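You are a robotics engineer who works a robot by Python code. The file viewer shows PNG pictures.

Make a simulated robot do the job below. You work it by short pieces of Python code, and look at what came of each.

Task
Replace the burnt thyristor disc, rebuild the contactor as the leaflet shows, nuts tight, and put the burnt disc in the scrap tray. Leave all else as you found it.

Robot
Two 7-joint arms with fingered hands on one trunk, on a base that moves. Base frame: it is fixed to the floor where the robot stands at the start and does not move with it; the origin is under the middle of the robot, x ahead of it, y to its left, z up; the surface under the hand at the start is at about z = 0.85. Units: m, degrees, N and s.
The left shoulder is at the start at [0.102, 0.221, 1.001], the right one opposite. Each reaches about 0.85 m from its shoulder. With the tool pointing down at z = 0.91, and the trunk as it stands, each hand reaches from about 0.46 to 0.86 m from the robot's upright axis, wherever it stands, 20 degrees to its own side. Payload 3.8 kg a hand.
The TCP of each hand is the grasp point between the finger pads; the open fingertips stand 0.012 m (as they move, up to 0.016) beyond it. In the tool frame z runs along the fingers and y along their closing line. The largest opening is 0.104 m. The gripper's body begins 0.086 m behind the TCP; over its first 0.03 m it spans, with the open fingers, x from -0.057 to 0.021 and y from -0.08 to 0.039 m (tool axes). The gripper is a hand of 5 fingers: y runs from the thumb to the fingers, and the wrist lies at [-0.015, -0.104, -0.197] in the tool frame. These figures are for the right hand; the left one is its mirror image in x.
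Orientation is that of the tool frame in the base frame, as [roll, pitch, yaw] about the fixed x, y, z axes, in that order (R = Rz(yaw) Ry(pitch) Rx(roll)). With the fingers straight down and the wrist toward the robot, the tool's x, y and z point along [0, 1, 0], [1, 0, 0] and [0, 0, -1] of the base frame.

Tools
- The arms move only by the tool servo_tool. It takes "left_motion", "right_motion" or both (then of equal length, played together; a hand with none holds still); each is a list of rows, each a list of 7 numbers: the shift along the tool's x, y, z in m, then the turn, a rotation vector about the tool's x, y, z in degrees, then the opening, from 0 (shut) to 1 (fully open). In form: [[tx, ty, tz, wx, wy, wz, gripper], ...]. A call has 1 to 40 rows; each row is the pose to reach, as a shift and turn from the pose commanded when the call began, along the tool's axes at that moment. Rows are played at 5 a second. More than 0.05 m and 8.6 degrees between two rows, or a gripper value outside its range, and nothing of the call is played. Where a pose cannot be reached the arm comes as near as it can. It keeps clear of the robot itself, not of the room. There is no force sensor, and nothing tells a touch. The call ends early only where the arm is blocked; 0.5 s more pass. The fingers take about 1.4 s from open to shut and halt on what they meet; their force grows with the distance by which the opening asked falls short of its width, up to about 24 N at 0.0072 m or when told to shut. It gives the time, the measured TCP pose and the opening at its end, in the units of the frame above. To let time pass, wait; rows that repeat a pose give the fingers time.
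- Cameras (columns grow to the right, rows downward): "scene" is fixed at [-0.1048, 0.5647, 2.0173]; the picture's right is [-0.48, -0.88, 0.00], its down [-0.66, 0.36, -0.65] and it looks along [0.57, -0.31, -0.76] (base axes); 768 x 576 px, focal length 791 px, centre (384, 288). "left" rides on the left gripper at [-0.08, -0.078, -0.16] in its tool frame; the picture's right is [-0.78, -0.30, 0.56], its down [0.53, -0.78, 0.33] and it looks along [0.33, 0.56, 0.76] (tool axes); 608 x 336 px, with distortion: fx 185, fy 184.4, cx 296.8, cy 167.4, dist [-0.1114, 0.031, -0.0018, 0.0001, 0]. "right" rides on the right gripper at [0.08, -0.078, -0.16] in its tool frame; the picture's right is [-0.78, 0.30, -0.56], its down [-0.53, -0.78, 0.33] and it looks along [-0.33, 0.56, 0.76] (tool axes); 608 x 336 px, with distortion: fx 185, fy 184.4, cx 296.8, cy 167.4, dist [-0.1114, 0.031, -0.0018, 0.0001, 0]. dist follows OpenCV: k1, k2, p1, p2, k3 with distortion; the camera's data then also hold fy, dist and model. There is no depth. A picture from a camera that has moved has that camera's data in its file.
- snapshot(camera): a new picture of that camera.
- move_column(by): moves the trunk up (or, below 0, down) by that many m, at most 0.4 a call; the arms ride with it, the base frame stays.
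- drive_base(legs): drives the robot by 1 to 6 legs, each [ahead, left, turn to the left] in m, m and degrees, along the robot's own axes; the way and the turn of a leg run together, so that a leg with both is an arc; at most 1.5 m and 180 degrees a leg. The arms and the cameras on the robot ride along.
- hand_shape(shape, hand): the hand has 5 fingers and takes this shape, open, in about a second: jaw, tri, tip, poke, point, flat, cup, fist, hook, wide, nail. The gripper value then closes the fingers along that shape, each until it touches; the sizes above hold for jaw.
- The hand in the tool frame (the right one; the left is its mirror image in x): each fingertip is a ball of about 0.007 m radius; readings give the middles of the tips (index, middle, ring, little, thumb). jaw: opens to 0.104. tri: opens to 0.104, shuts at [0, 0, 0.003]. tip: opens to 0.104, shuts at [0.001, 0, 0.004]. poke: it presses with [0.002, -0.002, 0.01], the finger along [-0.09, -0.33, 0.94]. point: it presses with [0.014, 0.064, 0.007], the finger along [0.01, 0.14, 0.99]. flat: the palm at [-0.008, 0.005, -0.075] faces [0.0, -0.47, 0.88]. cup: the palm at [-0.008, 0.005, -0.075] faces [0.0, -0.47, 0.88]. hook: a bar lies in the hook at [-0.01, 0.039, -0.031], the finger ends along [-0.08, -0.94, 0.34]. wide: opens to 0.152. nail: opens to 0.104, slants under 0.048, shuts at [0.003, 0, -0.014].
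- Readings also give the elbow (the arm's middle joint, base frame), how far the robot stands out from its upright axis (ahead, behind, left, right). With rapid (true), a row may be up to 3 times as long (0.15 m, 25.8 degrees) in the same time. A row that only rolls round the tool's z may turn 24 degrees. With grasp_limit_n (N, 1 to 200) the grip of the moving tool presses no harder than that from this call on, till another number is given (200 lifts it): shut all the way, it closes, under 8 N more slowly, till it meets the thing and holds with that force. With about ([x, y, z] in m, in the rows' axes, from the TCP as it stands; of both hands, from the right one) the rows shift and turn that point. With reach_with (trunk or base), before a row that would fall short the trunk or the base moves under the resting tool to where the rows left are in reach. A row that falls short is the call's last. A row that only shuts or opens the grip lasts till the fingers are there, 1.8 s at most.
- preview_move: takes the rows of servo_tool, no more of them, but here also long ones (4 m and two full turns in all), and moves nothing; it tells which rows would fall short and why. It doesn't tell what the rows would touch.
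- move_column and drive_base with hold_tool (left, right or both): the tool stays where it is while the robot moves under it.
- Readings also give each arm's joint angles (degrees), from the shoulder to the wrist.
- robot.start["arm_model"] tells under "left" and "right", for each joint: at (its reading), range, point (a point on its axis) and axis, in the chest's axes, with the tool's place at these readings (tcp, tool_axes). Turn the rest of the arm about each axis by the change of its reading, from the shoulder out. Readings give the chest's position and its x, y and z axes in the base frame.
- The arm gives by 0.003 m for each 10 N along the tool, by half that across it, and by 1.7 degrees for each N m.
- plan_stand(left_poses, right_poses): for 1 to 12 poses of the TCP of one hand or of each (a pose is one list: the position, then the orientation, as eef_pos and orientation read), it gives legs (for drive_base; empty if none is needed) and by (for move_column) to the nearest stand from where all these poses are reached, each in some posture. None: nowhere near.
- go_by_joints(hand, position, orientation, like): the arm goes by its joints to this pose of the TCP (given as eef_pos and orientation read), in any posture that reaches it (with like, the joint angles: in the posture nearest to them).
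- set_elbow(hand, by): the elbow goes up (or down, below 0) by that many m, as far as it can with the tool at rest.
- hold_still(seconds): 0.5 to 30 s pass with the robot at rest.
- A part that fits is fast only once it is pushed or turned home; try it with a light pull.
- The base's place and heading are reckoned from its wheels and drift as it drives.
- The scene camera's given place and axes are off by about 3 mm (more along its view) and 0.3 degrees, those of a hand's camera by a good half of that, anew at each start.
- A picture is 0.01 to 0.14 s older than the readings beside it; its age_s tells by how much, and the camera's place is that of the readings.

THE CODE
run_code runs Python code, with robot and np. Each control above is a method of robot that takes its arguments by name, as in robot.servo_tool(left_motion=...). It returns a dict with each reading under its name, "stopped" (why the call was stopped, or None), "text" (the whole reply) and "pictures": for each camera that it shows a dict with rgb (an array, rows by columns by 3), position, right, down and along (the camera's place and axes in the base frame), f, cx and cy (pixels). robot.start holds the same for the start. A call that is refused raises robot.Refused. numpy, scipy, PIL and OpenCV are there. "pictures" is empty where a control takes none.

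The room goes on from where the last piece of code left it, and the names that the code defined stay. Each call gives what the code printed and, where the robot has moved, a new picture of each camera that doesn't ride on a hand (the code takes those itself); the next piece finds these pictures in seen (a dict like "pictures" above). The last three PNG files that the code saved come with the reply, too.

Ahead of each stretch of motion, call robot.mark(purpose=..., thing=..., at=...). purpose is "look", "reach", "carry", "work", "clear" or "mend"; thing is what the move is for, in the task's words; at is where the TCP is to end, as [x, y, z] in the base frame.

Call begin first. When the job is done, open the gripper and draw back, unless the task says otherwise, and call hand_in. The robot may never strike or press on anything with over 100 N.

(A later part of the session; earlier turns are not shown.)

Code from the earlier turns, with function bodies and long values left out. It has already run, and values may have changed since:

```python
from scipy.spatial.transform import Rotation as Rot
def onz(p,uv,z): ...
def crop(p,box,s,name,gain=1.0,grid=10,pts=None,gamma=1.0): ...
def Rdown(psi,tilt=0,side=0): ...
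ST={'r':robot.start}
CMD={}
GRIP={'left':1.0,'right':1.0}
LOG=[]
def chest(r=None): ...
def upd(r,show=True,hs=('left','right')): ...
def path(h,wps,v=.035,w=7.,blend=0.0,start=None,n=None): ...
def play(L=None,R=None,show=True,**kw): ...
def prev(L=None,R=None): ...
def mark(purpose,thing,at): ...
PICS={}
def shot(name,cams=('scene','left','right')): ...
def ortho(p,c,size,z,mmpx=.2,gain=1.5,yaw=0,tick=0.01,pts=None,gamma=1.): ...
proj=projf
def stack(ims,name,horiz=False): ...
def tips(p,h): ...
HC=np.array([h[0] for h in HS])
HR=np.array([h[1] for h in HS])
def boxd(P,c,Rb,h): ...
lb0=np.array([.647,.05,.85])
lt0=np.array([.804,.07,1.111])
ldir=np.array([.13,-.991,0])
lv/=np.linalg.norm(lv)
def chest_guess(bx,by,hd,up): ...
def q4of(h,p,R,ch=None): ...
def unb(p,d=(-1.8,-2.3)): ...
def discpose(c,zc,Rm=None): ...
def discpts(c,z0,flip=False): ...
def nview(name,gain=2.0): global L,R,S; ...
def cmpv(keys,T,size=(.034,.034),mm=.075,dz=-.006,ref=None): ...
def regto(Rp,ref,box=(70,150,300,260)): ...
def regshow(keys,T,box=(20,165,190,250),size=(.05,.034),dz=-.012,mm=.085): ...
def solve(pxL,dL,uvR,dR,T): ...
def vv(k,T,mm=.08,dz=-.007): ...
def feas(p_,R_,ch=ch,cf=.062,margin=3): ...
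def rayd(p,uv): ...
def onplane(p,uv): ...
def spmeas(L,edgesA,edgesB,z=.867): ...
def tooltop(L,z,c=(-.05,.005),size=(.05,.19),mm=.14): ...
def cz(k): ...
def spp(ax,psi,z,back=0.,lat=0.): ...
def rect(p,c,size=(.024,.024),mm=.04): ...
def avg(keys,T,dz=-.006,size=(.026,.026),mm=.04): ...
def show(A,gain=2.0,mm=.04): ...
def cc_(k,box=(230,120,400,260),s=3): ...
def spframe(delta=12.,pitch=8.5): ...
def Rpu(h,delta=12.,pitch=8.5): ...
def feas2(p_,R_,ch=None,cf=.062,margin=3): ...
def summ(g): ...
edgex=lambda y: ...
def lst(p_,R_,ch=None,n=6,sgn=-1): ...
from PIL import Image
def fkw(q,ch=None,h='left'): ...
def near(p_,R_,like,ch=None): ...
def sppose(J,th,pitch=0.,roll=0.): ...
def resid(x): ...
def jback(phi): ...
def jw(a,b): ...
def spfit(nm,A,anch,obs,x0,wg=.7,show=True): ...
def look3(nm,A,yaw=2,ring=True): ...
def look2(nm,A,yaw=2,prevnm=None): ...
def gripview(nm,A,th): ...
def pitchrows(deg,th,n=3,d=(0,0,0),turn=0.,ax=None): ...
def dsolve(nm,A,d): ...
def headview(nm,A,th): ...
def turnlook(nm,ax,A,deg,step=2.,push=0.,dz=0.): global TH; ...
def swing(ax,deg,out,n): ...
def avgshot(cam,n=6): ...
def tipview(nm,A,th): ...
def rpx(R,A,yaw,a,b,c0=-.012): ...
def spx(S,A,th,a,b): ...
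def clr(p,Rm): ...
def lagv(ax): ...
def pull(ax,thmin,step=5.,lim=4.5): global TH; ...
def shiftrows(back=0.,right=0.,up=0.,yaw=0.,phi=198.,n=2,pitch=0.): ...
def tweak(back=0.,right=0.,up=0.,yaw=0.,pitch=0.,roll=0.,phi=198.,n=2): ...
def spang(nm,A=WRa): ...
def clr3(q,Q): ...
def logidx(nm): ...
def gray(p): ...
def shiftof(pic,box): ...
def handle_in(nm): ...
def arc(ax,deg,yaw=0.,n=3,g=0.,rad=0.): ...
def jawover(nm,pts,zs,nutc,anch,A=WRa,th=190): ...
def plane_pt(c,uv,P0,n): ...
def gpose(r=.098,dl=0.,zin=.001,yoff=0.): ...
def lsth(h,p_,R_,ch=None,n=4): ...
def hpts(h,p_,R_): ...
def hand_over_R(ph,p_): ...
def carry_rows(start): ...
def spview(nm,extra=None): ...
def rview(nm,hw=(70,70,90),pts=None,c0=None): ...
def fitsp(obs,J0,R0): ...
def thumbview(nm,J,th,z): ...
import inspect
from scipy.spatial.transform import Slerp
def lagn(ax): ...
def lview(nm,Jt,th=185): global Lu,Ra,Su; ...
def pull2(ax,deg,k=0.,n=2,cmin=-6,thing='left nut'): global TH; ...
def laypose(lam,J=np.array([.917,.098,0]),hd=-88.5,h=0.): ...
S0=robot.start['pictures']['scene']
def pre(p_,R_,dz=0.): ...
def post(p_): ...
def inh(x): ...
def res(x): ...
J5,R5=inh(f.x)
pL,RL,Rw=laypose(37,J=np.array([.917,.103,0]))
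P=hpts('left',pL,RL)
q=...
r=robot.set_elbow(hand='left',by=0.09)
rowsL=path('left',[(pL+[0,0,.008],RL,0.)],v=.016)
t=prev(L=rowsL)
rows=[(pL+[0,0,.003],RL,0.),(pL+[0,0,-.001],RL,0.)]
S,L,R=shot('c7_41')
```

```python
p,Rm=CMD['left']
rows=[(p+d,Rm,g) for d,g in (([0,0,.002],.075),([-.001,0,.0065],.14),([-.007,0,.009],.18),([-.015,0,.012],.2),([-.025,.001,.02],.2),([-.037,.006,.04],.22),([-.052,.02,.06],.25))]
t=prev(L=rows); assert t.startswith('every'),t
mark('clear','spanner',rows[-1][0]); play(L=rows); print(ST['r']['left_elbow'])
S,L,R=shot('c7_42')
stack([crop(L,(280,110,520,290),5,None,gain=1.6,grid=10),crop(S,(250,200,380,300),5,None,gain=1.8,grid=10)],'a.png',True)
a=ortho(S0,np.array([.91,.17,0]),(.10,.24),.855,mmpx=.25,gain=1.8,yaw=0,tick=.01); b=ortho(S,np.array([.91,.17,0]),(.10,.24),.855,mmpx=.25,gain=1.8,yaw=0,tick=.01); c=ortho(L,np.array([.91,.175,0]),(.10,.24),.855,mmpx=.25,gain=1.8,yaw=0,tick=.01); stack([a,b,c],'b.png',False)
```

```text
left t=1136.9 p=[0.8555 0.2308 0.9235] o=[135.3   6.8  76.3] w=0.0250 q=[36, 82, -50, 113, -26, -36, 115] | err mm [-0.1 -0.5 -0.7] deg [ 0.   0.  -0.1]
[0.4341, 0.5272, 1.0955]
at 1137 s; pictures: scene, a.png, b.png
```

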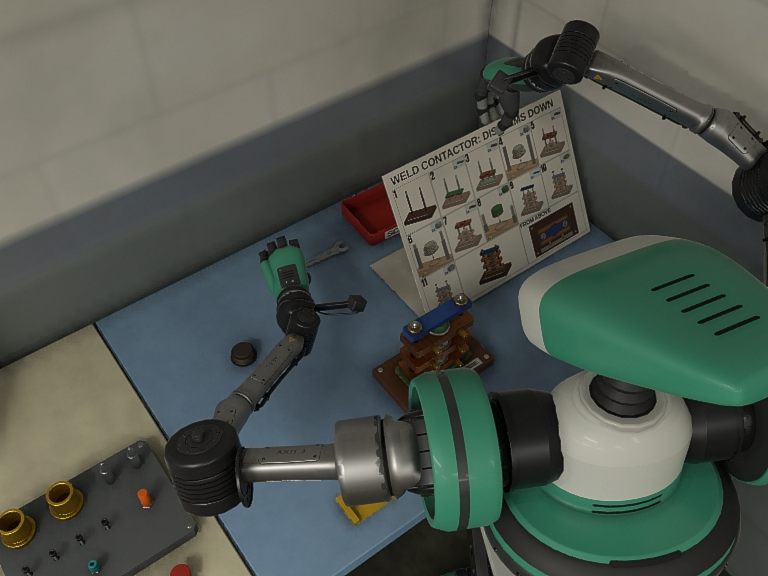

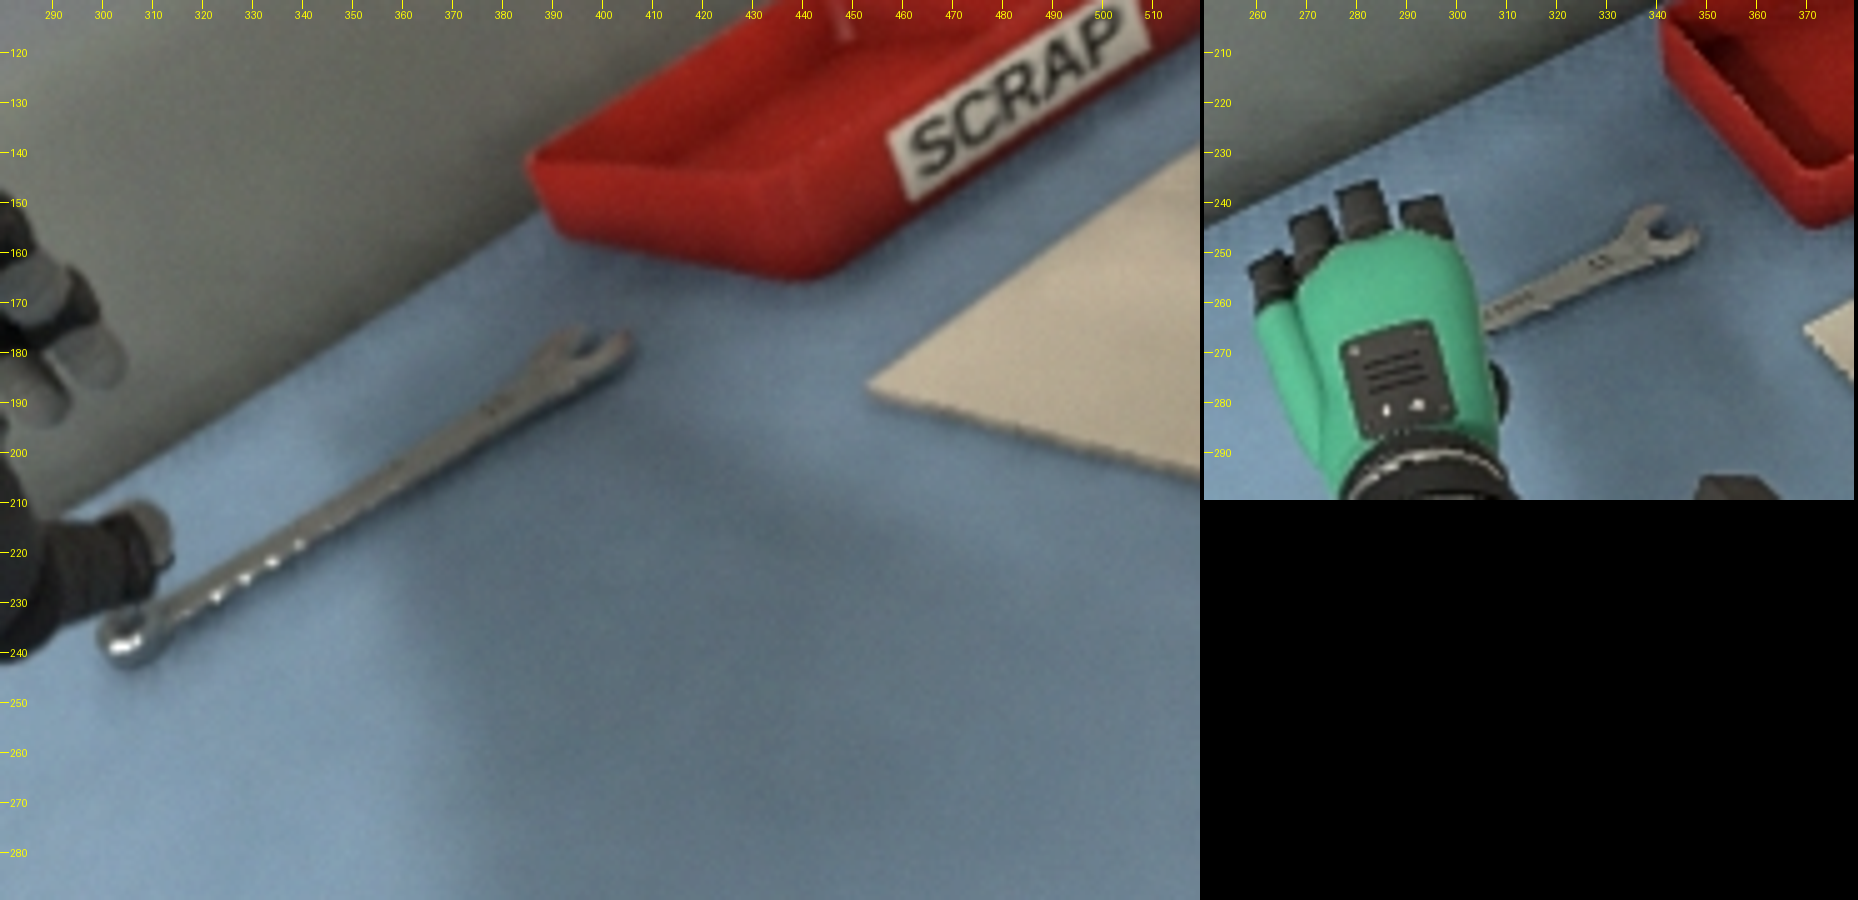

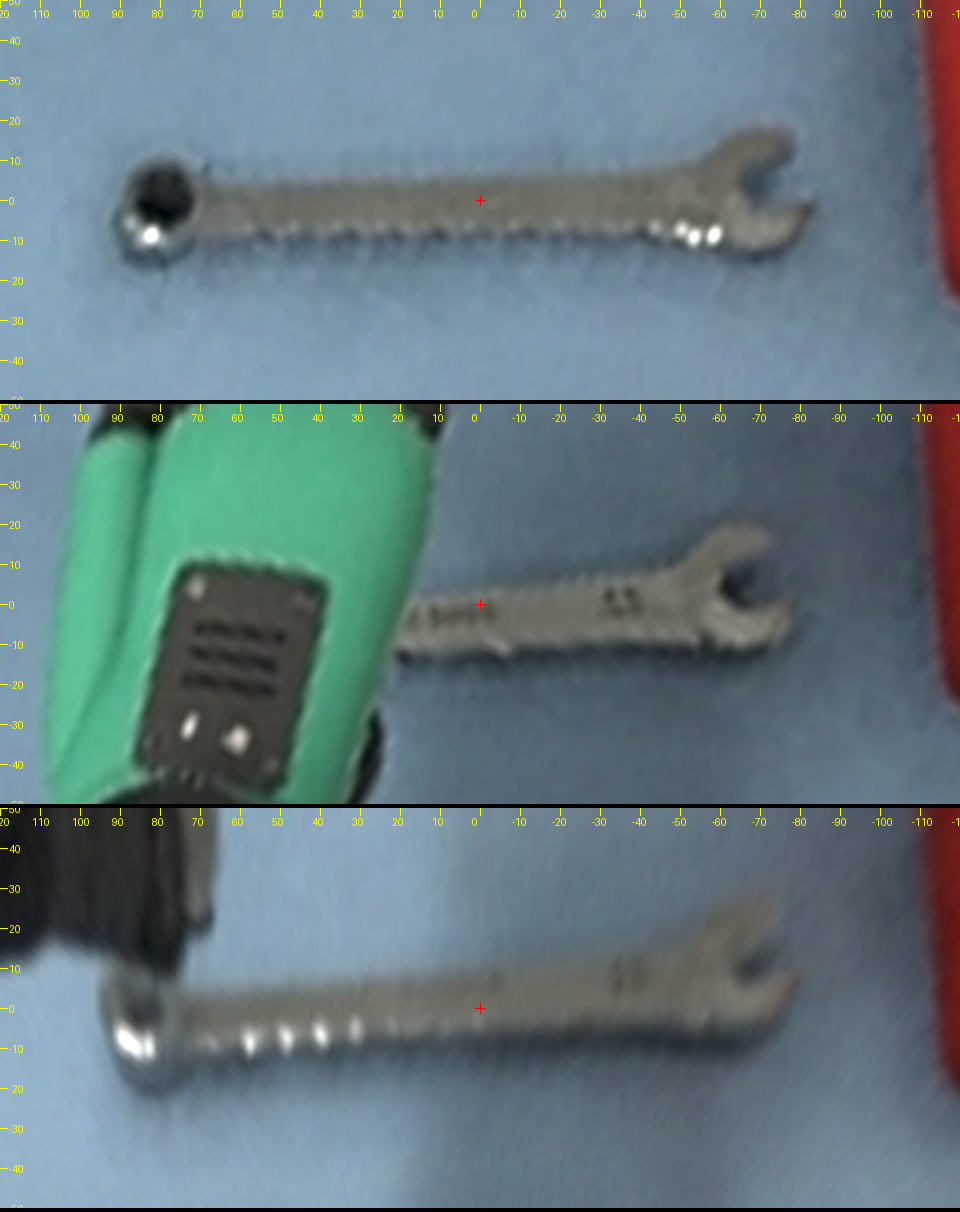

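```python
print(HC)
n=0
for r in LOG:
    if r.get('left_shape')=='tri' and abs(r['left_eef_pos'][0]-.7485)<.03 and abs(r['left_eef_pos'][1]-.3865)<.03 and n<14:
        print(r['time_s'],r['left_eef_pos'],r['left_orientation'],r['left_gripper_width'],r['left_fingertips']); n+=1
Su=unb(S,(-.5,-.9))
a=ortho(Su,np.array([.7485,.3865,0]),(.09,.09),.877,mmpx=.14,gain=2.2,yaw=0,tick=.01); b=ortho(Su,np.array([.7485,.3865,0]),(.09,.09),.8514,mmpx=.14,gain=2.2,yaw=0,tick=.01)
L38=unb(PICS['c7_38','l']); L39=unb(PICS['c7_39','l'])
stack([a,b],'a.png',True)
Image.fromarray(np.concatenate([np.clip(PICS['c7_39','l']['rgb']*1.5,0,255).astype(np.uint8),np.clip(L['rgb']*1.5,0,255).astype(np.uint8)],0)).resize((1216,1344)).save('b.png')
```

```text
[[-0.006  0.009  0.003]
 [ 0.011  0.007  0.004]
 [ 0.028  0.005  0.   ]
 [ 0.043  0.006 -0.012]
 [ 0.    -0.006  0.001]
 [ 0.    -0.025 -0.03 ]
 [ 0.    -0.04  -0.07 ]
 [ 0.018  0.    -0.1  ]
 [ 0.018 -0.045 -0.13 ]
 [ 0.015 -0.075 -0.16 ]
 [ 0.015 -0.104 -0.197]
 [-0.08  -0.078 -0.16 ]
 [-0.008  0.018 -0.018]
 [-0.008  0.03  -0.04 ]
 [-0.008  0.032 -0.078]
 [ 0.011  0.018 -0.018]
 [ 0.011  0.03  -0.04 ]
 [ 0.011  0.032 -0.078]
 [ 0.029  0.018 -0.018]
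 [ 0.029  0.03  -0.04 ]
 [ 0.029  0.032 -0.078]
 [ 0.046  0.018 -0.018]
 [ 0.046  0.03  -0.04 ]
 [ 0.046  0.032 -0.078]]
463.0 [0.7493, 0.3836, 0.8765] [178.8, -11.1, 97.9] 0.0325 [[-0.0087, 0.0239, 0.0038], [0.0098, 0.0226, 0.0038], [0.0245, -0.0048, -0.0651], [0.037, -0.0051, -0.0716], [0.0005, -0.0242, 0.0024]]
463.9 [0.7495, 0.3842, 0.877] [178.5, -11.1, 98.0] 0.0329 [[-0.0087, 0.0239, 0.0038], [0.0082, 0.0224, 0.0035], [0.0245, -0.0048, -0.0651], [0.037, -0.0051, -0.0716], [-0.0002, -0.0252, 0.0033]]
464.5 [0.7485, 0.3827, 0.8751] [178.7, -11.2, 97.8] 0.0363 [[-0.0092, 0.0261, 0.0034], [0.0088, 0.0245, 0.0032], [0.0245, -0.0048, -0.0651], [0.037, -0.0051, -0.0716], [-0.0003, -0.0272, 0.0033]]
at 1137 s; pictures: a.png, b.png
```

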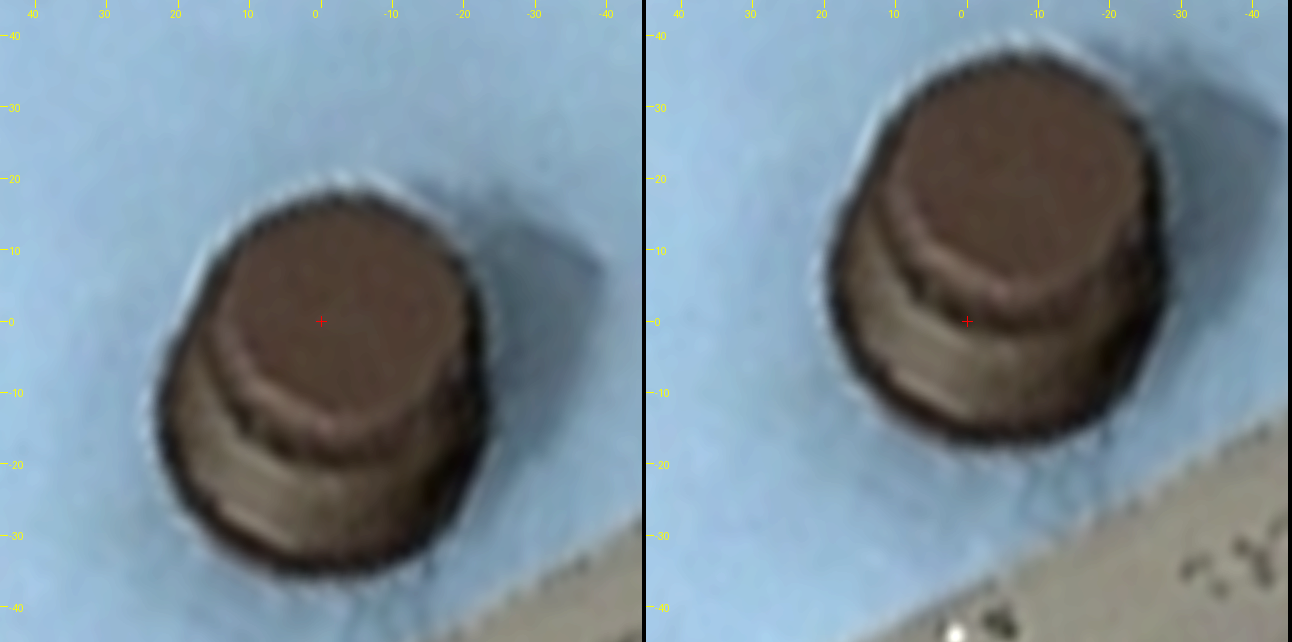

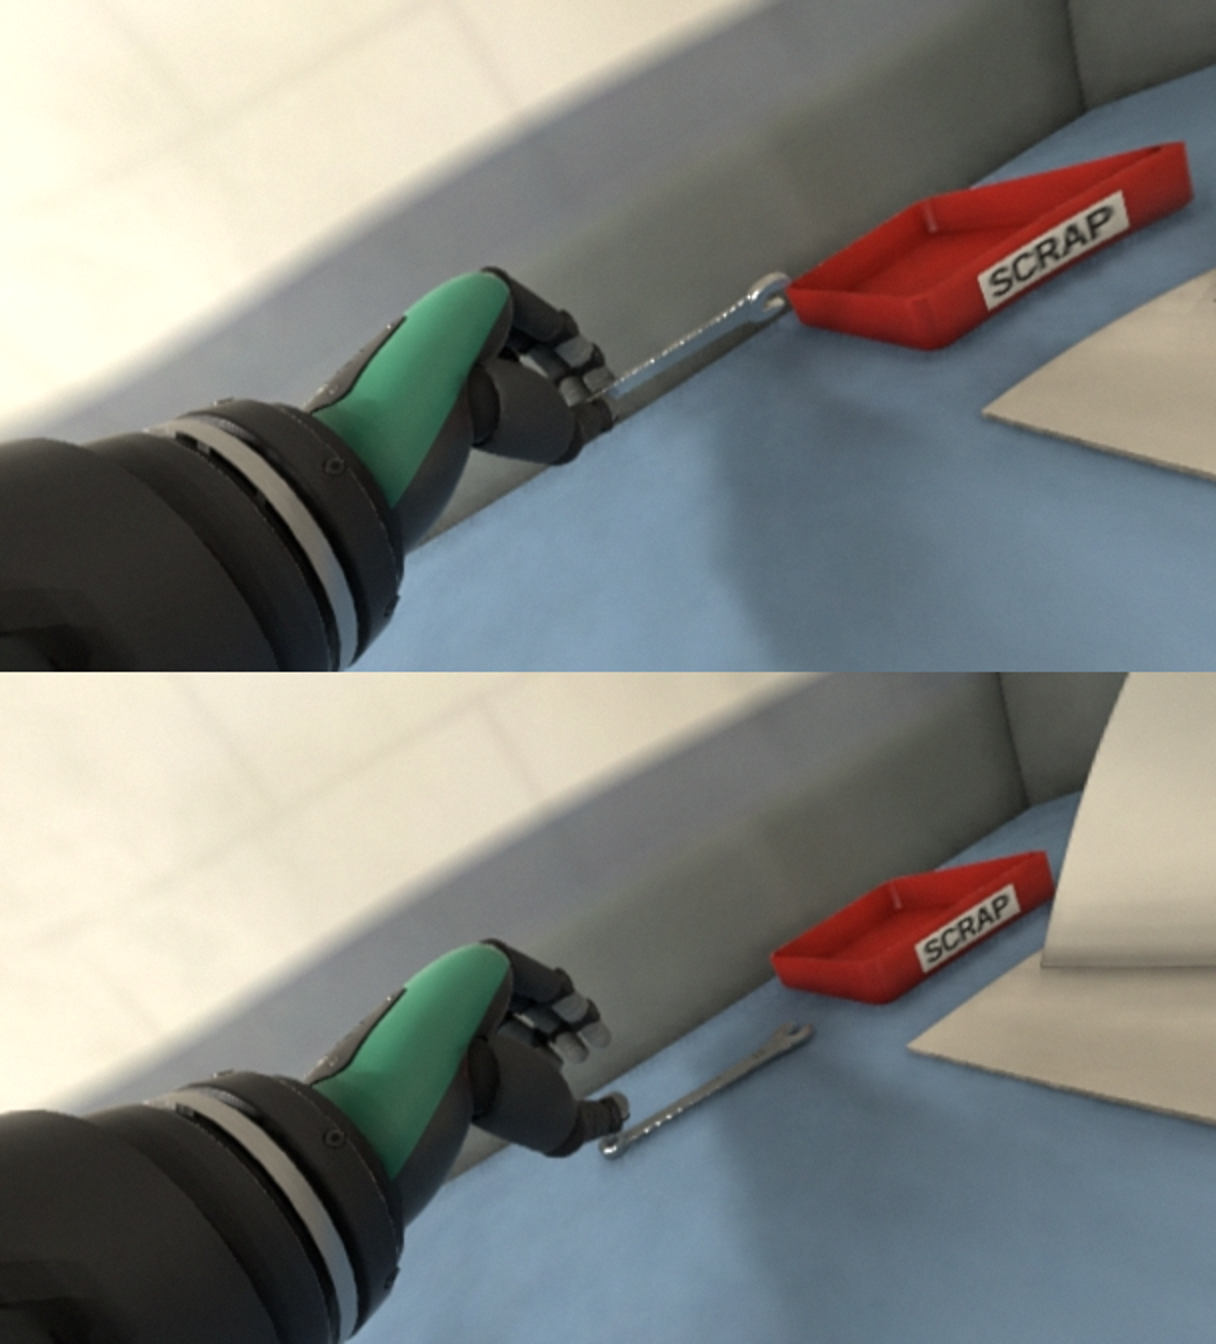

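```python
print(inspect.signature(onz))
for nm,uvs in (('c7_39',[(463,149),(395,143),(463,100),(591,71.5)]),('c7_38',[(497,198),(432,178),(487,134)])):
    c=unb(PICS[nm,'l']); print([onz(c,uv,.885).round(3) for uv in uvs])
c=unb(PICS['c7_38','l']); print('wall',[onz(c,uv,.8514).round(3) for uv in ((420,192),(330,265),(505,120))])
TA=np.array([.887,.058]); ux=jback(4.5)[:2]; uy=jback(94.5)[:2]
def trayd(P):
    q=np.stack([(P[:,:2]-TA)@ux,-(P[:,:2]-TA)@uy],1); d=[]
    for a,b in (((0,0),(.115,0)),((.115,0),(.115,.16)),((0,.16),(.115,.16)),((0,0),(0,.16))):
        a=np.array(a);b=np.array(b); t=np.clip((q-a)@(b-a)/((b-a)@(b-a)),0,1); h=np.linalg.norm(q-a-t[:,None]*(b-a),axis=1)
        d.append(np.hypot(h,np.maximum(P[:,2]-.885,0))-.002)
    return np.min(d,0)
def backd(P): return (np.array([1.025,.14])-P[:,:2])@jback(7.7)[:2]
def leafd(P): return boxd(P-[0,.005,0],(lb0+lt0)/2+.212*ldir,np.stack([ldir,lv,np.cross(ldir,lv)],1),np.array([.212,.153,.003]))
HT=np.array([[-.008,.034,.003],[.009,.034,.003],[0,-.035,.002],[-.008,.043,-.02],[.009,.043,-.02],[0,-.045,-.03],[-.008,.046,-.045],[.009,.046,-.045],[.029,.028,-.045],[.046,.024,-.05],[.029,.01,-.04],[.046,.008,-.048],[0,-.045,-.07],[-.008,.035,-.078],[.046,.03,-.08],[.018,0,-.1],[.018,-.045,-.13],[.015,-.075,-.16],[.015,-.104,-.197],[-.08,-.078,-.16]])
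HTr=np.array([.008,.008,.008,.009,.009,.011,.011,.011,.011,.011,.011,.011,.02,.012,.012,.04,.042,.042,.06,.028])
ch=chest(); sh=fkw(np.array(ST['r']['left_joint angles']))[2][1]
out=[]
for psi in range(0,91,10):
  for tl in (0,5,10,15,20):
    for sd in (-20,-10,0,10):
      Rx_=Rdown(psi,tl,sd)
      for cx,cy in ((.93,.01),(.935,0.),(.94,.012),(.945,0.),(.95,.01),(.94,-.01),(.93,.02)):
        p_=discpose((cx,cy),.854+.014,Rx_); q4=q4of('left',p_,Rx_,ch)
        if not q4>=35: continue
        P=p_+HT@Rx_.T; W=P[18]; F=np.array([W+(sh+[.1,.12,0]-W)*t for t in (.15,.3,.45)])
        d=(min((trayd(P)-HTr).min(),trayd(np.array([[cx,cy,.86]]))[0]-.023),(backd(P)-HTr).min(),min((leafd(P)-HTr).min(),(leafd(F)-.04).min()))
        out.append((min(d[0]+.015,d[1],d[2])-tl*.0006-abs(sd)*.0002,psi,tl,sd,cx,cy,int(q4),np.round(np.array(d)*1e3)))
out.sort(key=lambda a:-a[0])
for o in out[:15]: print(o)
```

```text
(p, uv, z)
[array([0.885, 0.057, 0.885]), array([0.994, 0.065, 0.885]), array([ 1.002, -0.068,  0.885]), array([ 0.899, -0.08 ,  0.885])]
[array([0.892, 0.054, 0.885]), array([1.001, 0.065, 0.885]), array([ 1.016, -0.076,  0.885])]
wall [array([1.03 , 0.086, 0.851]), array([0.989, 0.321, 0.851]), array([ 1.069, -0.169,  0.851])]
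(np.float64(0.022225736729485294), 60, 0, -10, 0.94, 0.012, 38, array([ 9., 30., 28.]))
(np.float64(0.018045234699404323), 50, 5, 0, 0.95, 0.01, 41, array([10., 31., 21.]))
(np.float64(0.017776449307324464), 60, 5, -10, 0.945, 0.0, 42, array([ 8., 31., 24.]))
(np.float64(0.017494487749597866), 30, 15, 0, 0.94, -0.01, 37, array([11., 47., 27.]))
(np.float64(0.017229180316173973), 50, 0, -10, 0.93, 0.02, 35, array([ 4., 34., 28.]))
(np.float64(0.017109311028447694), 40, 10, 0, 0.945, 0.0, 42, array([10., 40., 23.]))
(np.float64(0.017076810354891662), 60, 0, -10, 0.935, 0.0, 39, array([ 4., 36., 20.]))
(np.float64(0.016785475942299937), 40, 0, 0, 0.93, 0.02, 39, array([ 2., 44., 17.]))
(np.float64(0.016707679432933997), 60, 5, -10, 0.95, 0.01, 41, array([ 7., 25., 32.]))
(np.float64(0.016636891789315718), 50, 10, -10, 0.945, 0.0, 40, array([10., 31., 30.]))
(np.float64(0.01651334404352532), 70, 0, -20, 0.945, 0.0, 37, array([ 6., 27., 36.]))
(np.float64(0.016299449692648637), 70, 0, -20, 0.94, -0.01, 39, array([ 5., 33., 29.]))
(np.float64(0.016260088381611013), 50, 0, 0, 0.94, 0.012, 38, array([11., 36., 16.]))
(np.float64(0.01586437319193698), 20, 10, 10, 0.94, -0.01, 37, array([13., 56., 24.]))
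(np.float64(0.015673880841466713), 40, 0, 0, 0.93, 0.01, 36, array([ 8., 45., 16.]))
at 1137 s; pictures: none, as the robot has not moved
```

```python
cD=np.array([.751,.3875]); RG=Rdown(62,4,2); pG=discpose(cD,.8514+.014,RG)
lsth('left',pG,RG,n=3)
mark('reach','burnt disc',pG)
r=robot.hand_shape(shape='tri',hand='left'); GRIP['left']=1.0; upd(r,True,('left',))
p,Rm=CMD['left']; sl=Slerp([0,1],Rot.from_matrix([Rm,RG]))
rowsL=path('left',[(np.array([.80,.31,.95]),sl(.55).as_matrix(),.8),(pG+[0,0,.055],RG,.62)],v=.035,w=7.5,blend=1.)
t=prev(L=rowsL); assert t.startswith('every'),t
play(L=rowsL); print(ST['r']['left_elbow'],ST['r']['left_fingertips'])
S,L,R=shot('c7_43'); Lu=unb(L); Su=unb(S,(-.5,-.9))
u=proj(Lu,np.array([*cD,.865]))[0].round().astype(int)
stack([crop(Lu,(u[0]-45,u[1]-50,u[0]+45,u[1]+35),9,None,gain=2.2,grid=5,pts=proj(Lu,discpts(cD,.8514))),ortho(Lu,np.array([*cD,0]),(.09,.09),.8774,mmpx=.12,gain=2.2,yaw=0,tick=.005)],'a.png',True)
a=ortho(S0,np.array([.91,.17,0]),(.10,.24),.855,mmpx=.25,gain=1.8,yaw=0,tick=.01); b=ortho(S,np.array([.91,.17,0]),(.10,.24),.855,mmpx=.25,gain=1.8,yaw=0,tick=.01); stack([a,b],'b.png',False)
```

```text
n 130 q4 110
     [21, 14, 45, 110, -148, 99, 139] [0.4  0.33 0.88]
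     [-15, 52, 35, 110, -114, 66, 167] [0.34 0.51 0.98]
     [0, 126, -36, 110, 26, 6, 85] [0.42 0.49 1.3 ]
     [155, 29, 142, 110, 92, 32, 41] [0.49 0.37 1.34]
     [21, 14, 45, 110, 32, -99, -41] [0.4  0.33 0.88]
     [-31, 63, 40, 110, 73, -54, -8] [0.33 0.54 1.04]
     [122, -2, 122, 110, -62, -71, -126] [0.56 0.19 1.25]
     [155, 29, 142, 110, -88, -32, -139] [0.49 0.37 1.34]
     [155, 29, 142, 110, -88, -32, -139] [0.49 0.37 1.34]
left t=1137.8 p=[0.8555 0.2309 0.9237] o=[135.3   6.8  76.3] w=0.0964 q=[36, 82, -50, 113, -26, -36, 115] | err mm [-0.1 -0.4 -0.5] deg [ 0.   0.  -0.1]
left t=1140.1 p=[0.7527 0.39   0.9235] o=[176.2  -2.   62.1] w=0.0617 q=[-1, 139, -37, 111, 40, 15, 80] | err mm [ 2.6  2.2 -0.8] deg [ 0.1  0.2 -0. ]
[0.4177, 0.4453, 1.3476] [[-0.009, 0.0403, 0.0046], [0.0095, 0.0375, 0.0042], [0.0244, -0.0066, -0.0561], [0.036, -0.0082, -0.0627], [0.0006, -0.0364, 0.0032]]
at 1140 s; pictures: scene, a.png, b.png
```

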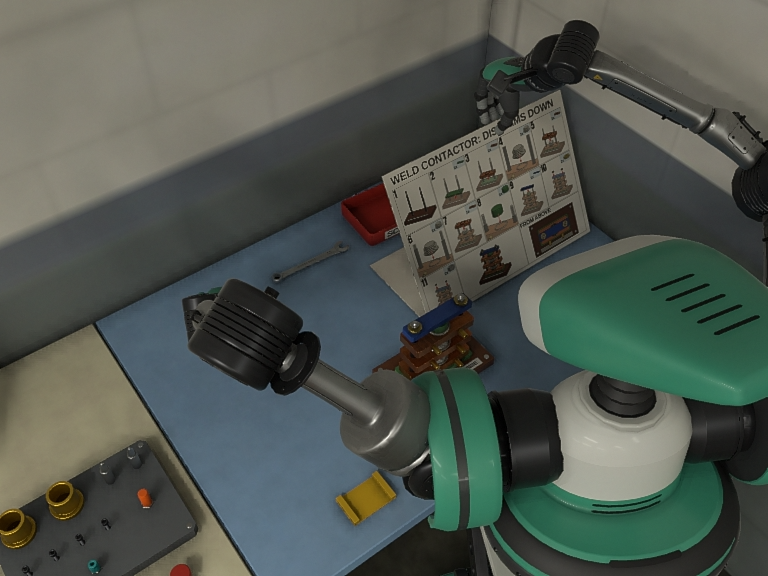

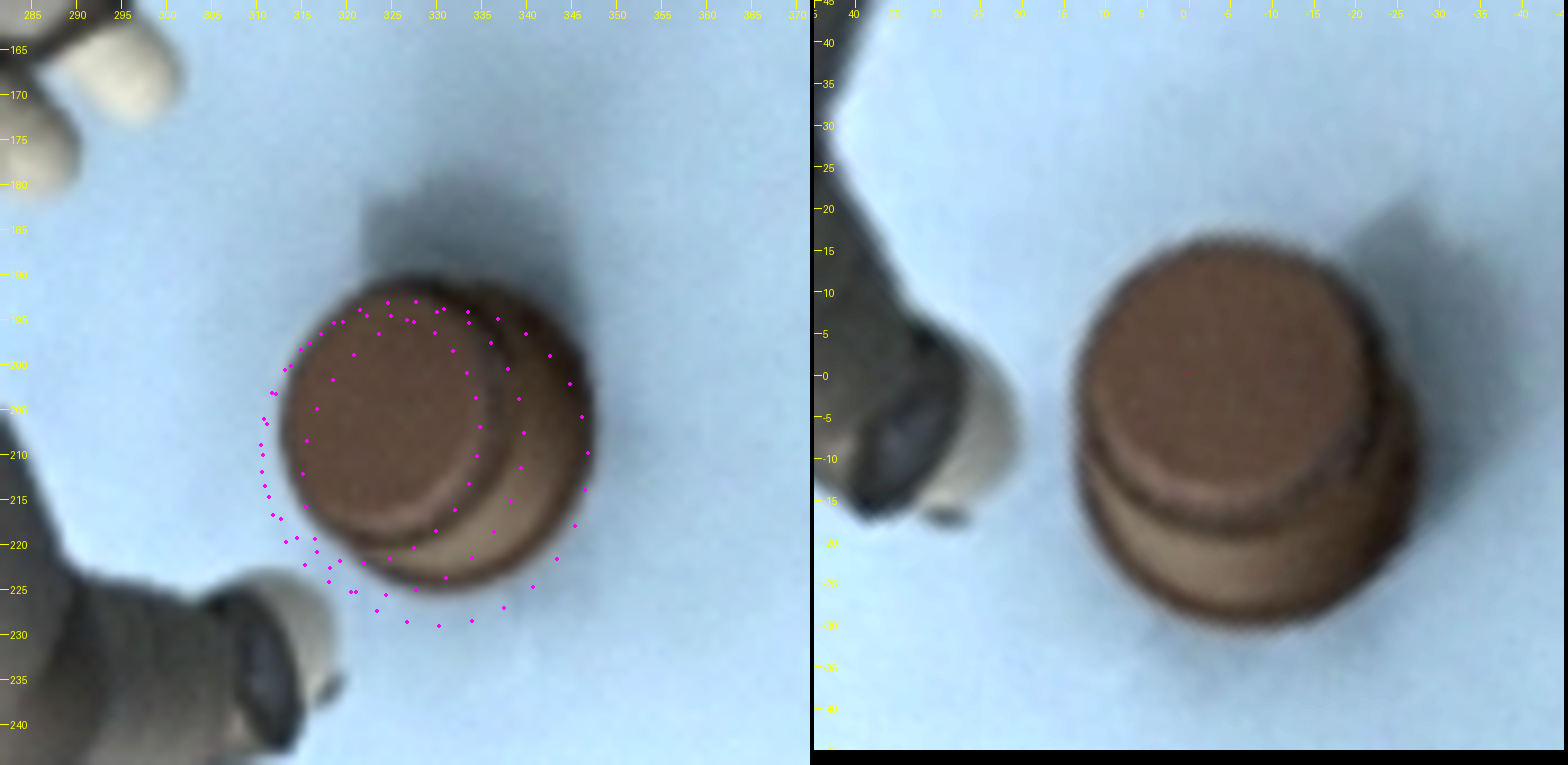

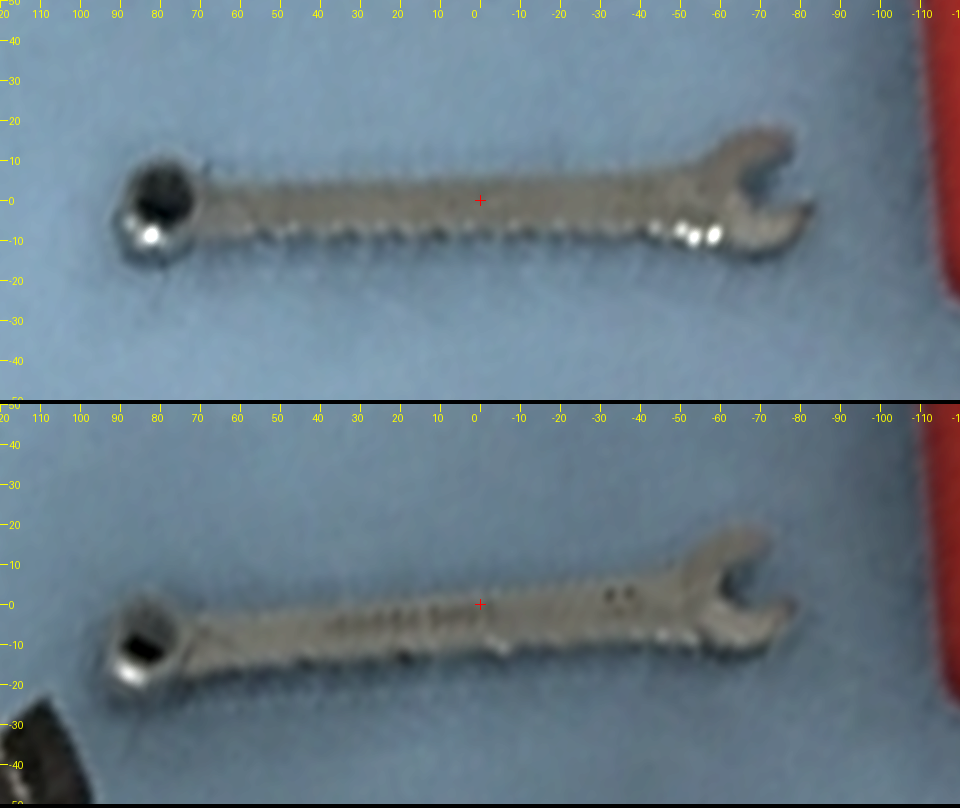

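```python
cD=np.array([.7515,.3828]); pG=discpose(cD,.8514+.0135,RG)-[.001,.001,0]
rowsL=path('left',[(pG+[0,0,.03],RG,.56),(pG,RG,.54,.013)],v=.02,blend=.5)
t=prev(L=rowsL); assert t.startswith('every'),t
mark('reach','burnt disc',pG); play(L=rowsL); print(ST['r']['left_elbow'],ST['r']['left_fingertips'])
S,L,R=shot('c7_44'); Lu=unb(L); T=tips(L,'left'); print(T.round(4),np.linalg.norm(T[:,:2]-cD,axis=1).round(4))
u=proj(Lu,np.array([*cD,.865]))[0].round().astype(int)
stack([crop(Lu,(u[0]-50,u[1]-50,u[0]+45,u[1]+50),8,None,gain=2.2,grid=5,pts=proj(Lu,discpts(cD,.8514))),ortho(Lu,np.array([*cD,0]),(.09,.09),.8774,mmpx=.12,gain=2.2,yaw=0,tick=.005)],'a.png',True)
ks=[k for k in PICS if k[1]=='l'][:8]; print(ks)
ims=[ortho(PICS[k],np.array([.91,.17,0]),(.07,.22),.855,mmpx=.25,gain=1.8,yaw=0,tick=.01) for k in ks[:4]]
stack(ims,'b.png',False)
```

```text
left t=1141.5 p=[0.7526 0.3836 0.8701] o=[176.3  -2.   62.1] w=0.0554 q=[-3, 128, -34, 110, 38, 7, 75] | err mm [3.  1.5 1.3] deg [ 0.1  0.3 -0. ]
[0.4307, 0.479, 1.3034] [[-0.0087, 0.035, 0.0039], [0.0083, 0.0347, 0.0042], [0.0245, -0.0073, -0.0547], [0.036, -0.0082, -0.0627], [0.0006, -0.0364, 0.0032]]
[[0.7796 0.3595 0.8682]
 [0.7874 0.3747 0.8684]
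 [0.7536 0.4086 0.925 ]
 [0.7576 0.4192 0.9334]
 [0.7211 0.4012 0.8646]] [0.0365 0.0368 0.0259 0.0369 0.0356]
[('start', 'l'), ('up', 'l'), ('far', 'l'), ('sp_hover', 'l'), ('sp_low', 'l'), ('sp_down', 'l'), ('sp_shut', 'l'), ('sp_lift', 'l')]
at 1142 s; pictures: scene, a.png, b.png
```

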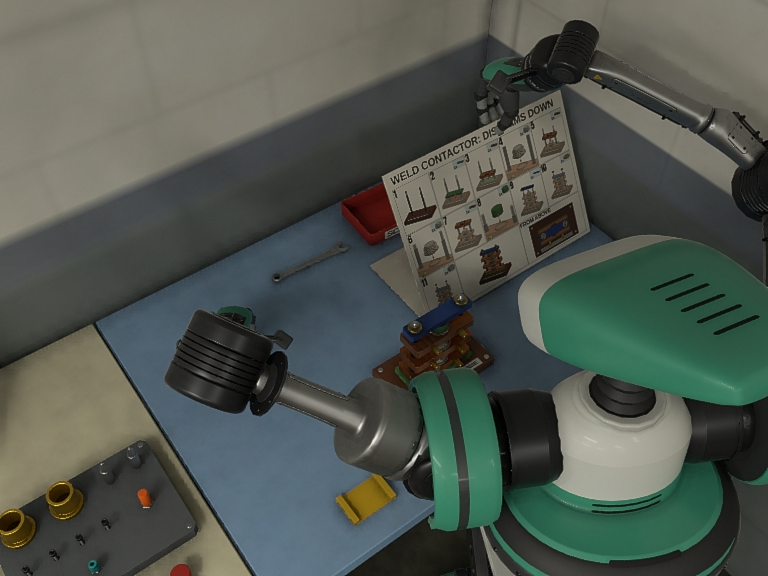

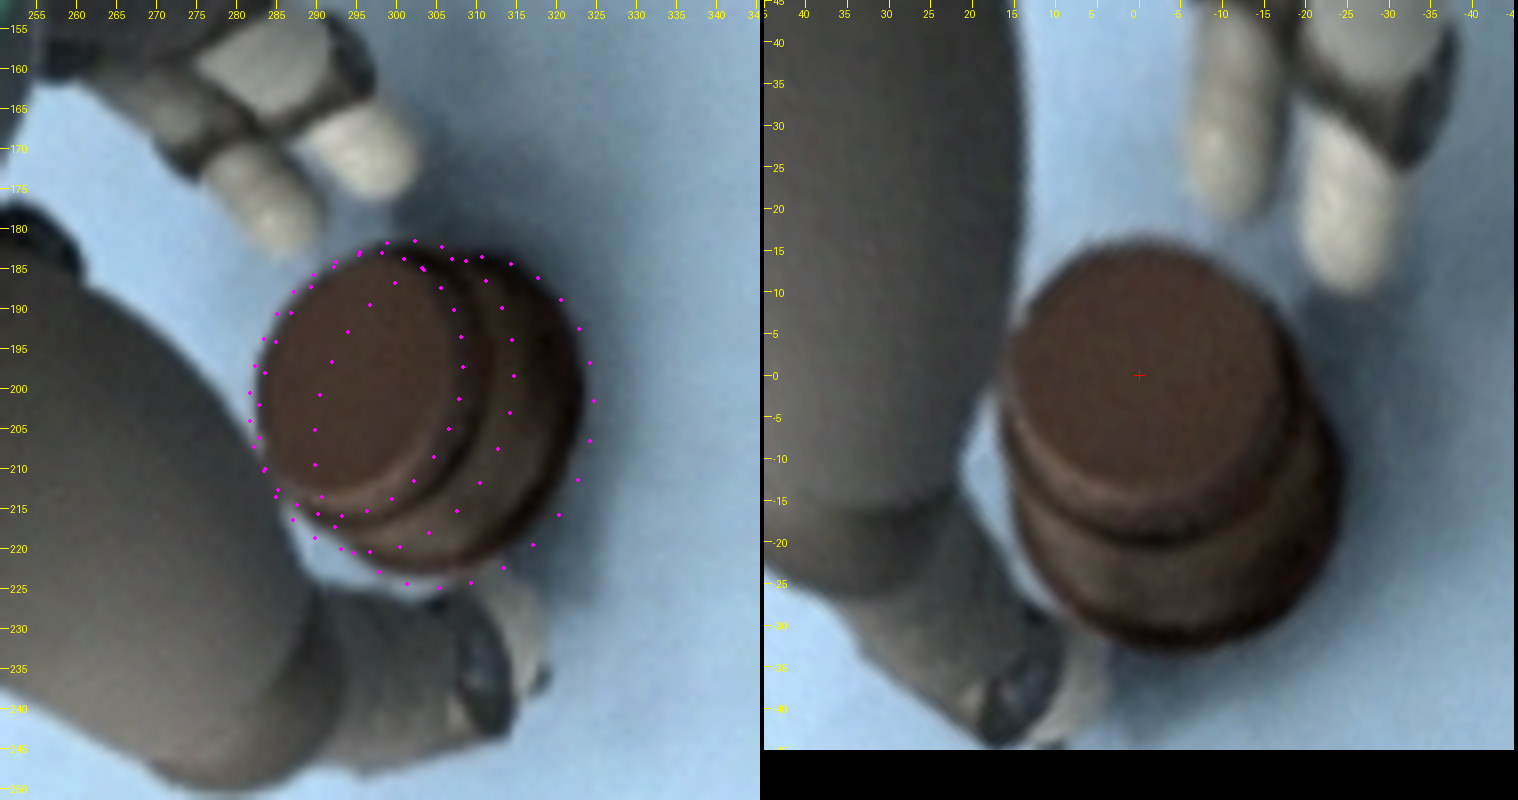

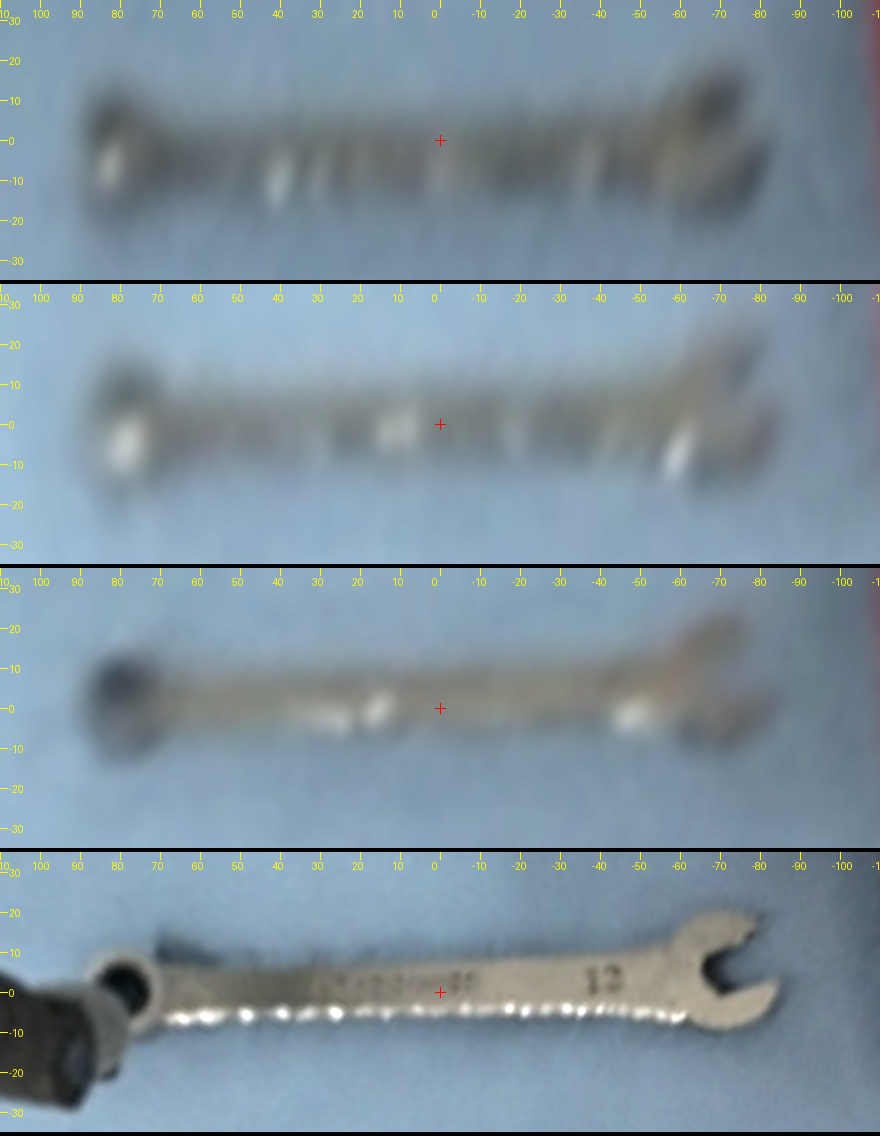

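```python
def check(rows,q,step=2,g0=None):
    for i,(p_,R_,g_) in enumerate(rows):
        a=near(p_,R_,q); q=a[0]
        if i%step and i<len(rows)-1: continue
        P=p_+HT@R_.T; W=P[18]; E=a[2]; F=np.array([W+(E-W)*t for t in np.linspace(.15,1,8)]); dl=leafd(P)-HTr
        dc=p_+R_@[0,.0007,.004]
        print(i,p_.round(3),q.round().astype(int).tolist(),E.round(2),'tray %d wall %d leaf %d(%d) arm %d discbottom %.3f'%((trayd(P)-HTr).min()*1e3,(backd(P)-HTr).min()*1e3,dl.min()*1e3,dl.argmin(),(leafd(F)-.04).min()*1e3,dc[2]-.014))
for psi,tl,cx,cy in ((40,10,.945,0.),(30,12,.94,0.),(28,14,.94,-.003),(33,10,.94,.005)):
    RT=Rdown(psi,tl,2); pT=discpose((cx,cy),.854+.0135+.003,RT); print(psi,tl,cx,cy,q4of('left',pT,RT))
    check([(pT+[0,0,.04],RT,0),(pT,RT,0)],np.array([40,100,-70,50,0,0,90]),1)
```

```text
40 10 0.945 0.0 45.180637093918406
0 [0.944 0.001 0.914] [113, 20, -142, 48, -17, 25, 140] [0.59 0.26 1.19] tray 28 wall 42 leaf -1(19) arm 18 discbottom 0.896
1 [0.944 0.001 0.874] [107, 20, -139, 45, -18, 23, 138] [0.59 0.25 1.17] tray 11 wall 42 leaf 19(19) arm 27 discbottom 0.856
30 12 0.94 0.0 39.671516066758834
0 [0.939 0.001 0.914] [111, 21, -142, 43, -1, 33, 117] [0.59 0.26 1.18] tray 26 wall 46 leaf 2(19) arm 37 discbottom 0.896
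1 [0.939 0.001 0.874] [105, 20, -139, 40, -1, 31, 114] [0.59 0.25 1.15] tray 5 wall 46 leaf 23(19) arm 46 discbottom 0.856
28 14 0.94 -0.003 38.56719986455799
0 [ 0.939 -0.002  0.914] [109, 22, -138, 43, -1, 33, 114] [0.59 0.26 1.17] tray 27 wall 47 leaf 5(19) arm 43 discbottom 0.896
1 [ 0.939 -0.002  0.874] [103, 21, -134, 39, -2, 33, 111] [0.59 0.26 1.14] tray 5 wall 47 leaf 25(19) arm 53 discbottom 0.856
33 10 0.94 0.005 41.844571757193215
0 [0.939 0.006 0.914] [112, 21, -143, 45, -7, 31, 125] [0.59 0.26 1.19] tray 23 wall 45 leaf 0(19) arm 33 discbottom 0.896
1 [0.939 0.006 0.874] [106, 20, -139, 42, -7, 30, 122] [0.59 0.26 1.16] tray 3 wall 45 leaf 21(19) arm 41 discbottom 0.856
at 1142 s; pictures: none, as the robot has not moved
```

```python
def search(ch,qmin=33):
    out=[]
    for psi in range(0,101,10):
      for tl in (0,5,10,15,20,25):
        for sd in (-25,-18,-10,0):
          Rx_=Rdown(psi,tl,sd)
          for cx in (.93,.94,.95,.96):
            for cy in (.022,.012,0.,-.012):
              p_=discpose((cx,cy),.854+.0155,Rx_); q4=q4of('left',p_,Rx_,ch)
              if not q4>=qmin: continue
              P=p_+HT@Rx_.T; dt=min((trayd(P)-HTr).min(),trayd(np.array([[cx,cy,.86]]))[0]-.023)
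              if dt<.004: continue
              dw=(backd(P)-HTr).min(); dl=9
              for off in ([0,0,0],[0,0,.036],[-.01,.05,.038]):
                  Q=P+off; W=Q[18]; F=np.array([W+(np.array([.58,.27,1.15])-W)*t for t in (.15,.3,.45)])
                  dl=min(dl,(leafd(Q)-HTr).min(),(leafd(F)-.04).min())
              out.append((round(min(dt+.02,dw,dl)-tl*.0004-abs(sd)*.0002,4),psi,tl,sd,cx,cy,int(q4),np.round(np.array([dt,dw,dl])*1e3)))
    out.sort(key=lambda a:-a[0])
    for o in out[:8]: print(o)
search(chest()); print()
search(chest_guess(.1752,.0787,-19.8,.06))
```

```text
(np.float64(0.0171), 70, 0, -25, 0.94, -0.012, 36, array([ 5., 31., 22.]))
(np.float64(0.014), 70, 0, -18, 0.94, 0.022, 45, array([ 6., 30., 18.]))
(np.float64(0.0129), 70, 0, -18, 0.94, 0.012, 43, array([ 7., 31., 16.]))
(np.float64(0.0127), 60, 5, -18, 0.95, 0.012, 34, array([ 5., 18., 22.]))
(np.float64(0.0117), 60, 15, -25, 0.95, -0.012, 39, array([ 8., 25., 23.]))
(np.float64(0.0108), 50, 20, -18, 0.95, 0.0, 39, array([ 4., 26., 22.]))
(np.float64(0.0106), 30, 25, 0, 0.95, -0.012, 38, array([11., 42., 21.]))
(np.float64(0.01), 60, 15, -18, 0.96, 0.0, 42, array([ 5., 20., 20.]))

(np.float64(0.0238), 20, 5, 0, 0.95, 0.0, 33, array([ 9., 31., 26.]))
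(np.float64(0.0233), 20, 15, 0, 0.95, -0.012, 43, array([11., 36., 29.]))
(np.float64(0.0225), 20, 10, 0, 0.95, -0.012, 38, array([15., 35., 27.]))
(np.float64(0.0222), 10, 15, 0, 0.93, -0.012, 39, array([ 8., 46., 29.]))
(np.float64(0.0212), 20, 20, 0, 0.95, -0.012, 47, array([ 9., 38., 33.]))
(np.float64(0.0211), 40, 0, -18, 0.93, 0.012, 38, array([ 5., 25., 27.]))
(np.float64(0.021), 30, 5, -10, 0.94, 0.0, 35, array([ 8., 27., 25.]))
(np.float64(0.0204), 20, 15, 0, 0.96, -0.012, 36, array([12., 26., 38.]))
at 1142 s; pictures: none, as the robot has not moved
```

```python
RG=Rdown(64,1,-18); pG=discpose(cD,.8514+.0135,RG)-[.0015,.001,.0005]
RT=Rdown(70,0,-21); cT=np.array([.942,.008]); pT=discpose(cT,.854+.0135+.002,RT)
r0=path('left',[(pG,RG,.52)],w=7.5)
r1=path('left',[(pG+[0,0,.02],RG,0.,.012),(pG+[.02,-.02,.05],RG,0.),(np.array([.925,.16,.915]),RT,0.),(pT+[-.003,.04,.038],RT,0.,.028)],v=.04,blend=1.,start=(pG,RG,0.))
r2=path('left',[(pT+[0,.004,.036],RT,0.,.02),(pT,RT,0.,.013)],blend=.5,start=r1[-1])
print(len(r0),len(r1),len(r2)); print(prev(L=r0+r1+r2)[:300])
check(r0+r1+r2,np.array(ST['r']['left_joint angles']),2)
P=pG+HT@RG.T; print(((P[:,2]-HTr-.8514)*1e3).round())
```

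```text
4 15 6
left hand would fall short: row 17, 18, 19, 20, 21, 22, 23, 24, 25 (row 17: joint 2, 7 at its end (1 is at the shoulder); short by 0.007 m and 0.0 degrees; another posture of the arm reaches the last pose; with reach_with the robot looks for a place from which the rows are in reach)
left fingertips 
0 [0.75  0.382 0.869] [-4, 128, -34, 108, 37, 11, 79] [0.43 0.48 1.3 ] tray 303 wall 180 leaf 277(19) arm 373 discbottom 0.851
2 [0.75  0.383 0.868] [-14, 130, -33, 98, 38, 29, 89] [0.46 0.46 1.3 ] tray 309 wall 168 leaf 302(19) arm 392 discbottom 0.850
4 [0.75  0.383 0.874] [-16, 131, -33, 96, 39, 34, 92] [0.47 0.46 1.3 ] tray 310 wall 166 leaf 304(6) arm 397 discbottom 0.856
6 [0.764 0.368 0.904] [-16, 135, -31, 96, 38, 35, 97] [0.47 0.44 1.31] tray 293 wall 153 leaf 287(6) arm 381 discbottom 0.887
8 [0.806 0.315 0.917] [-24, 140, -21, 92, 40, 33, 106] [0.49 0.41 1.31] tray 233 wall 119 leaf 233(19) arm 325 discbottom 0.900
10 [0.852 0.256 0.917] [-34, 143, -9, 84, 36, 30, 117] [0.52 0.38 1.3 ] tray 169 wall 83 leaf 166(19) arm 262 discbottom 0.899
12 [0.897 0.197 0.916] [-45, 143, 8, 72, 15, 27, 141] [0.55 0.37 1.26] tray 109 wall 46 leaf 104(19) arm 204 discbottom 0.898
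14 [0.927 0.14  0.914] [-56, 144, 26, 61, -9, 28, 162] [0.57 0.35 1.22] tray 54 wall 25 leaf 59(19) arm 153 discbottom 0.897
16 [0.934 0.088 0.913] [67, 31, -32, 56, 59, -65, 11] [0.56 0.32 1.03] tray 18 wall 25 leaf 28(19) arm 108 discbottom 0.895
18 [0.939 0.05  0.911] [71, 25, -33, 51, 56, -63, 12] [0.57 0.29 1.04] tray 14 wall 25 leaf 26(19) arm 72 discbottom 0.893
20 [0.941 0.022 0.91 ] [73, 22, -35, 46, 55, -62, 12] [0.57 0.27 1.05] tray 19 wall 27 leaf 25(19) arm 48 discbottom 0.892
22 [0.942 0.012 0.891] [73, 19, -35, 43, 54, -59, 11] [0.57 0.26 1.04] tray 9 wall 27 leaf 32(18) arm 42 discbottom 0.873
24 [0.942 0.01  0.873] [72, 18, -34, 41, 53, -57, 10] [0.57 0.25 1.04] tray 3 wall 28 leaf 39(18) arm 45 discbottom 0.856
[  9.   4.   6.  30.  25.  34.  52.  47.  40.  40.  35.  37.  63.  82.  67.  66.  92. 121. 138. 164.]
at 1142 s; pictures: scene
```

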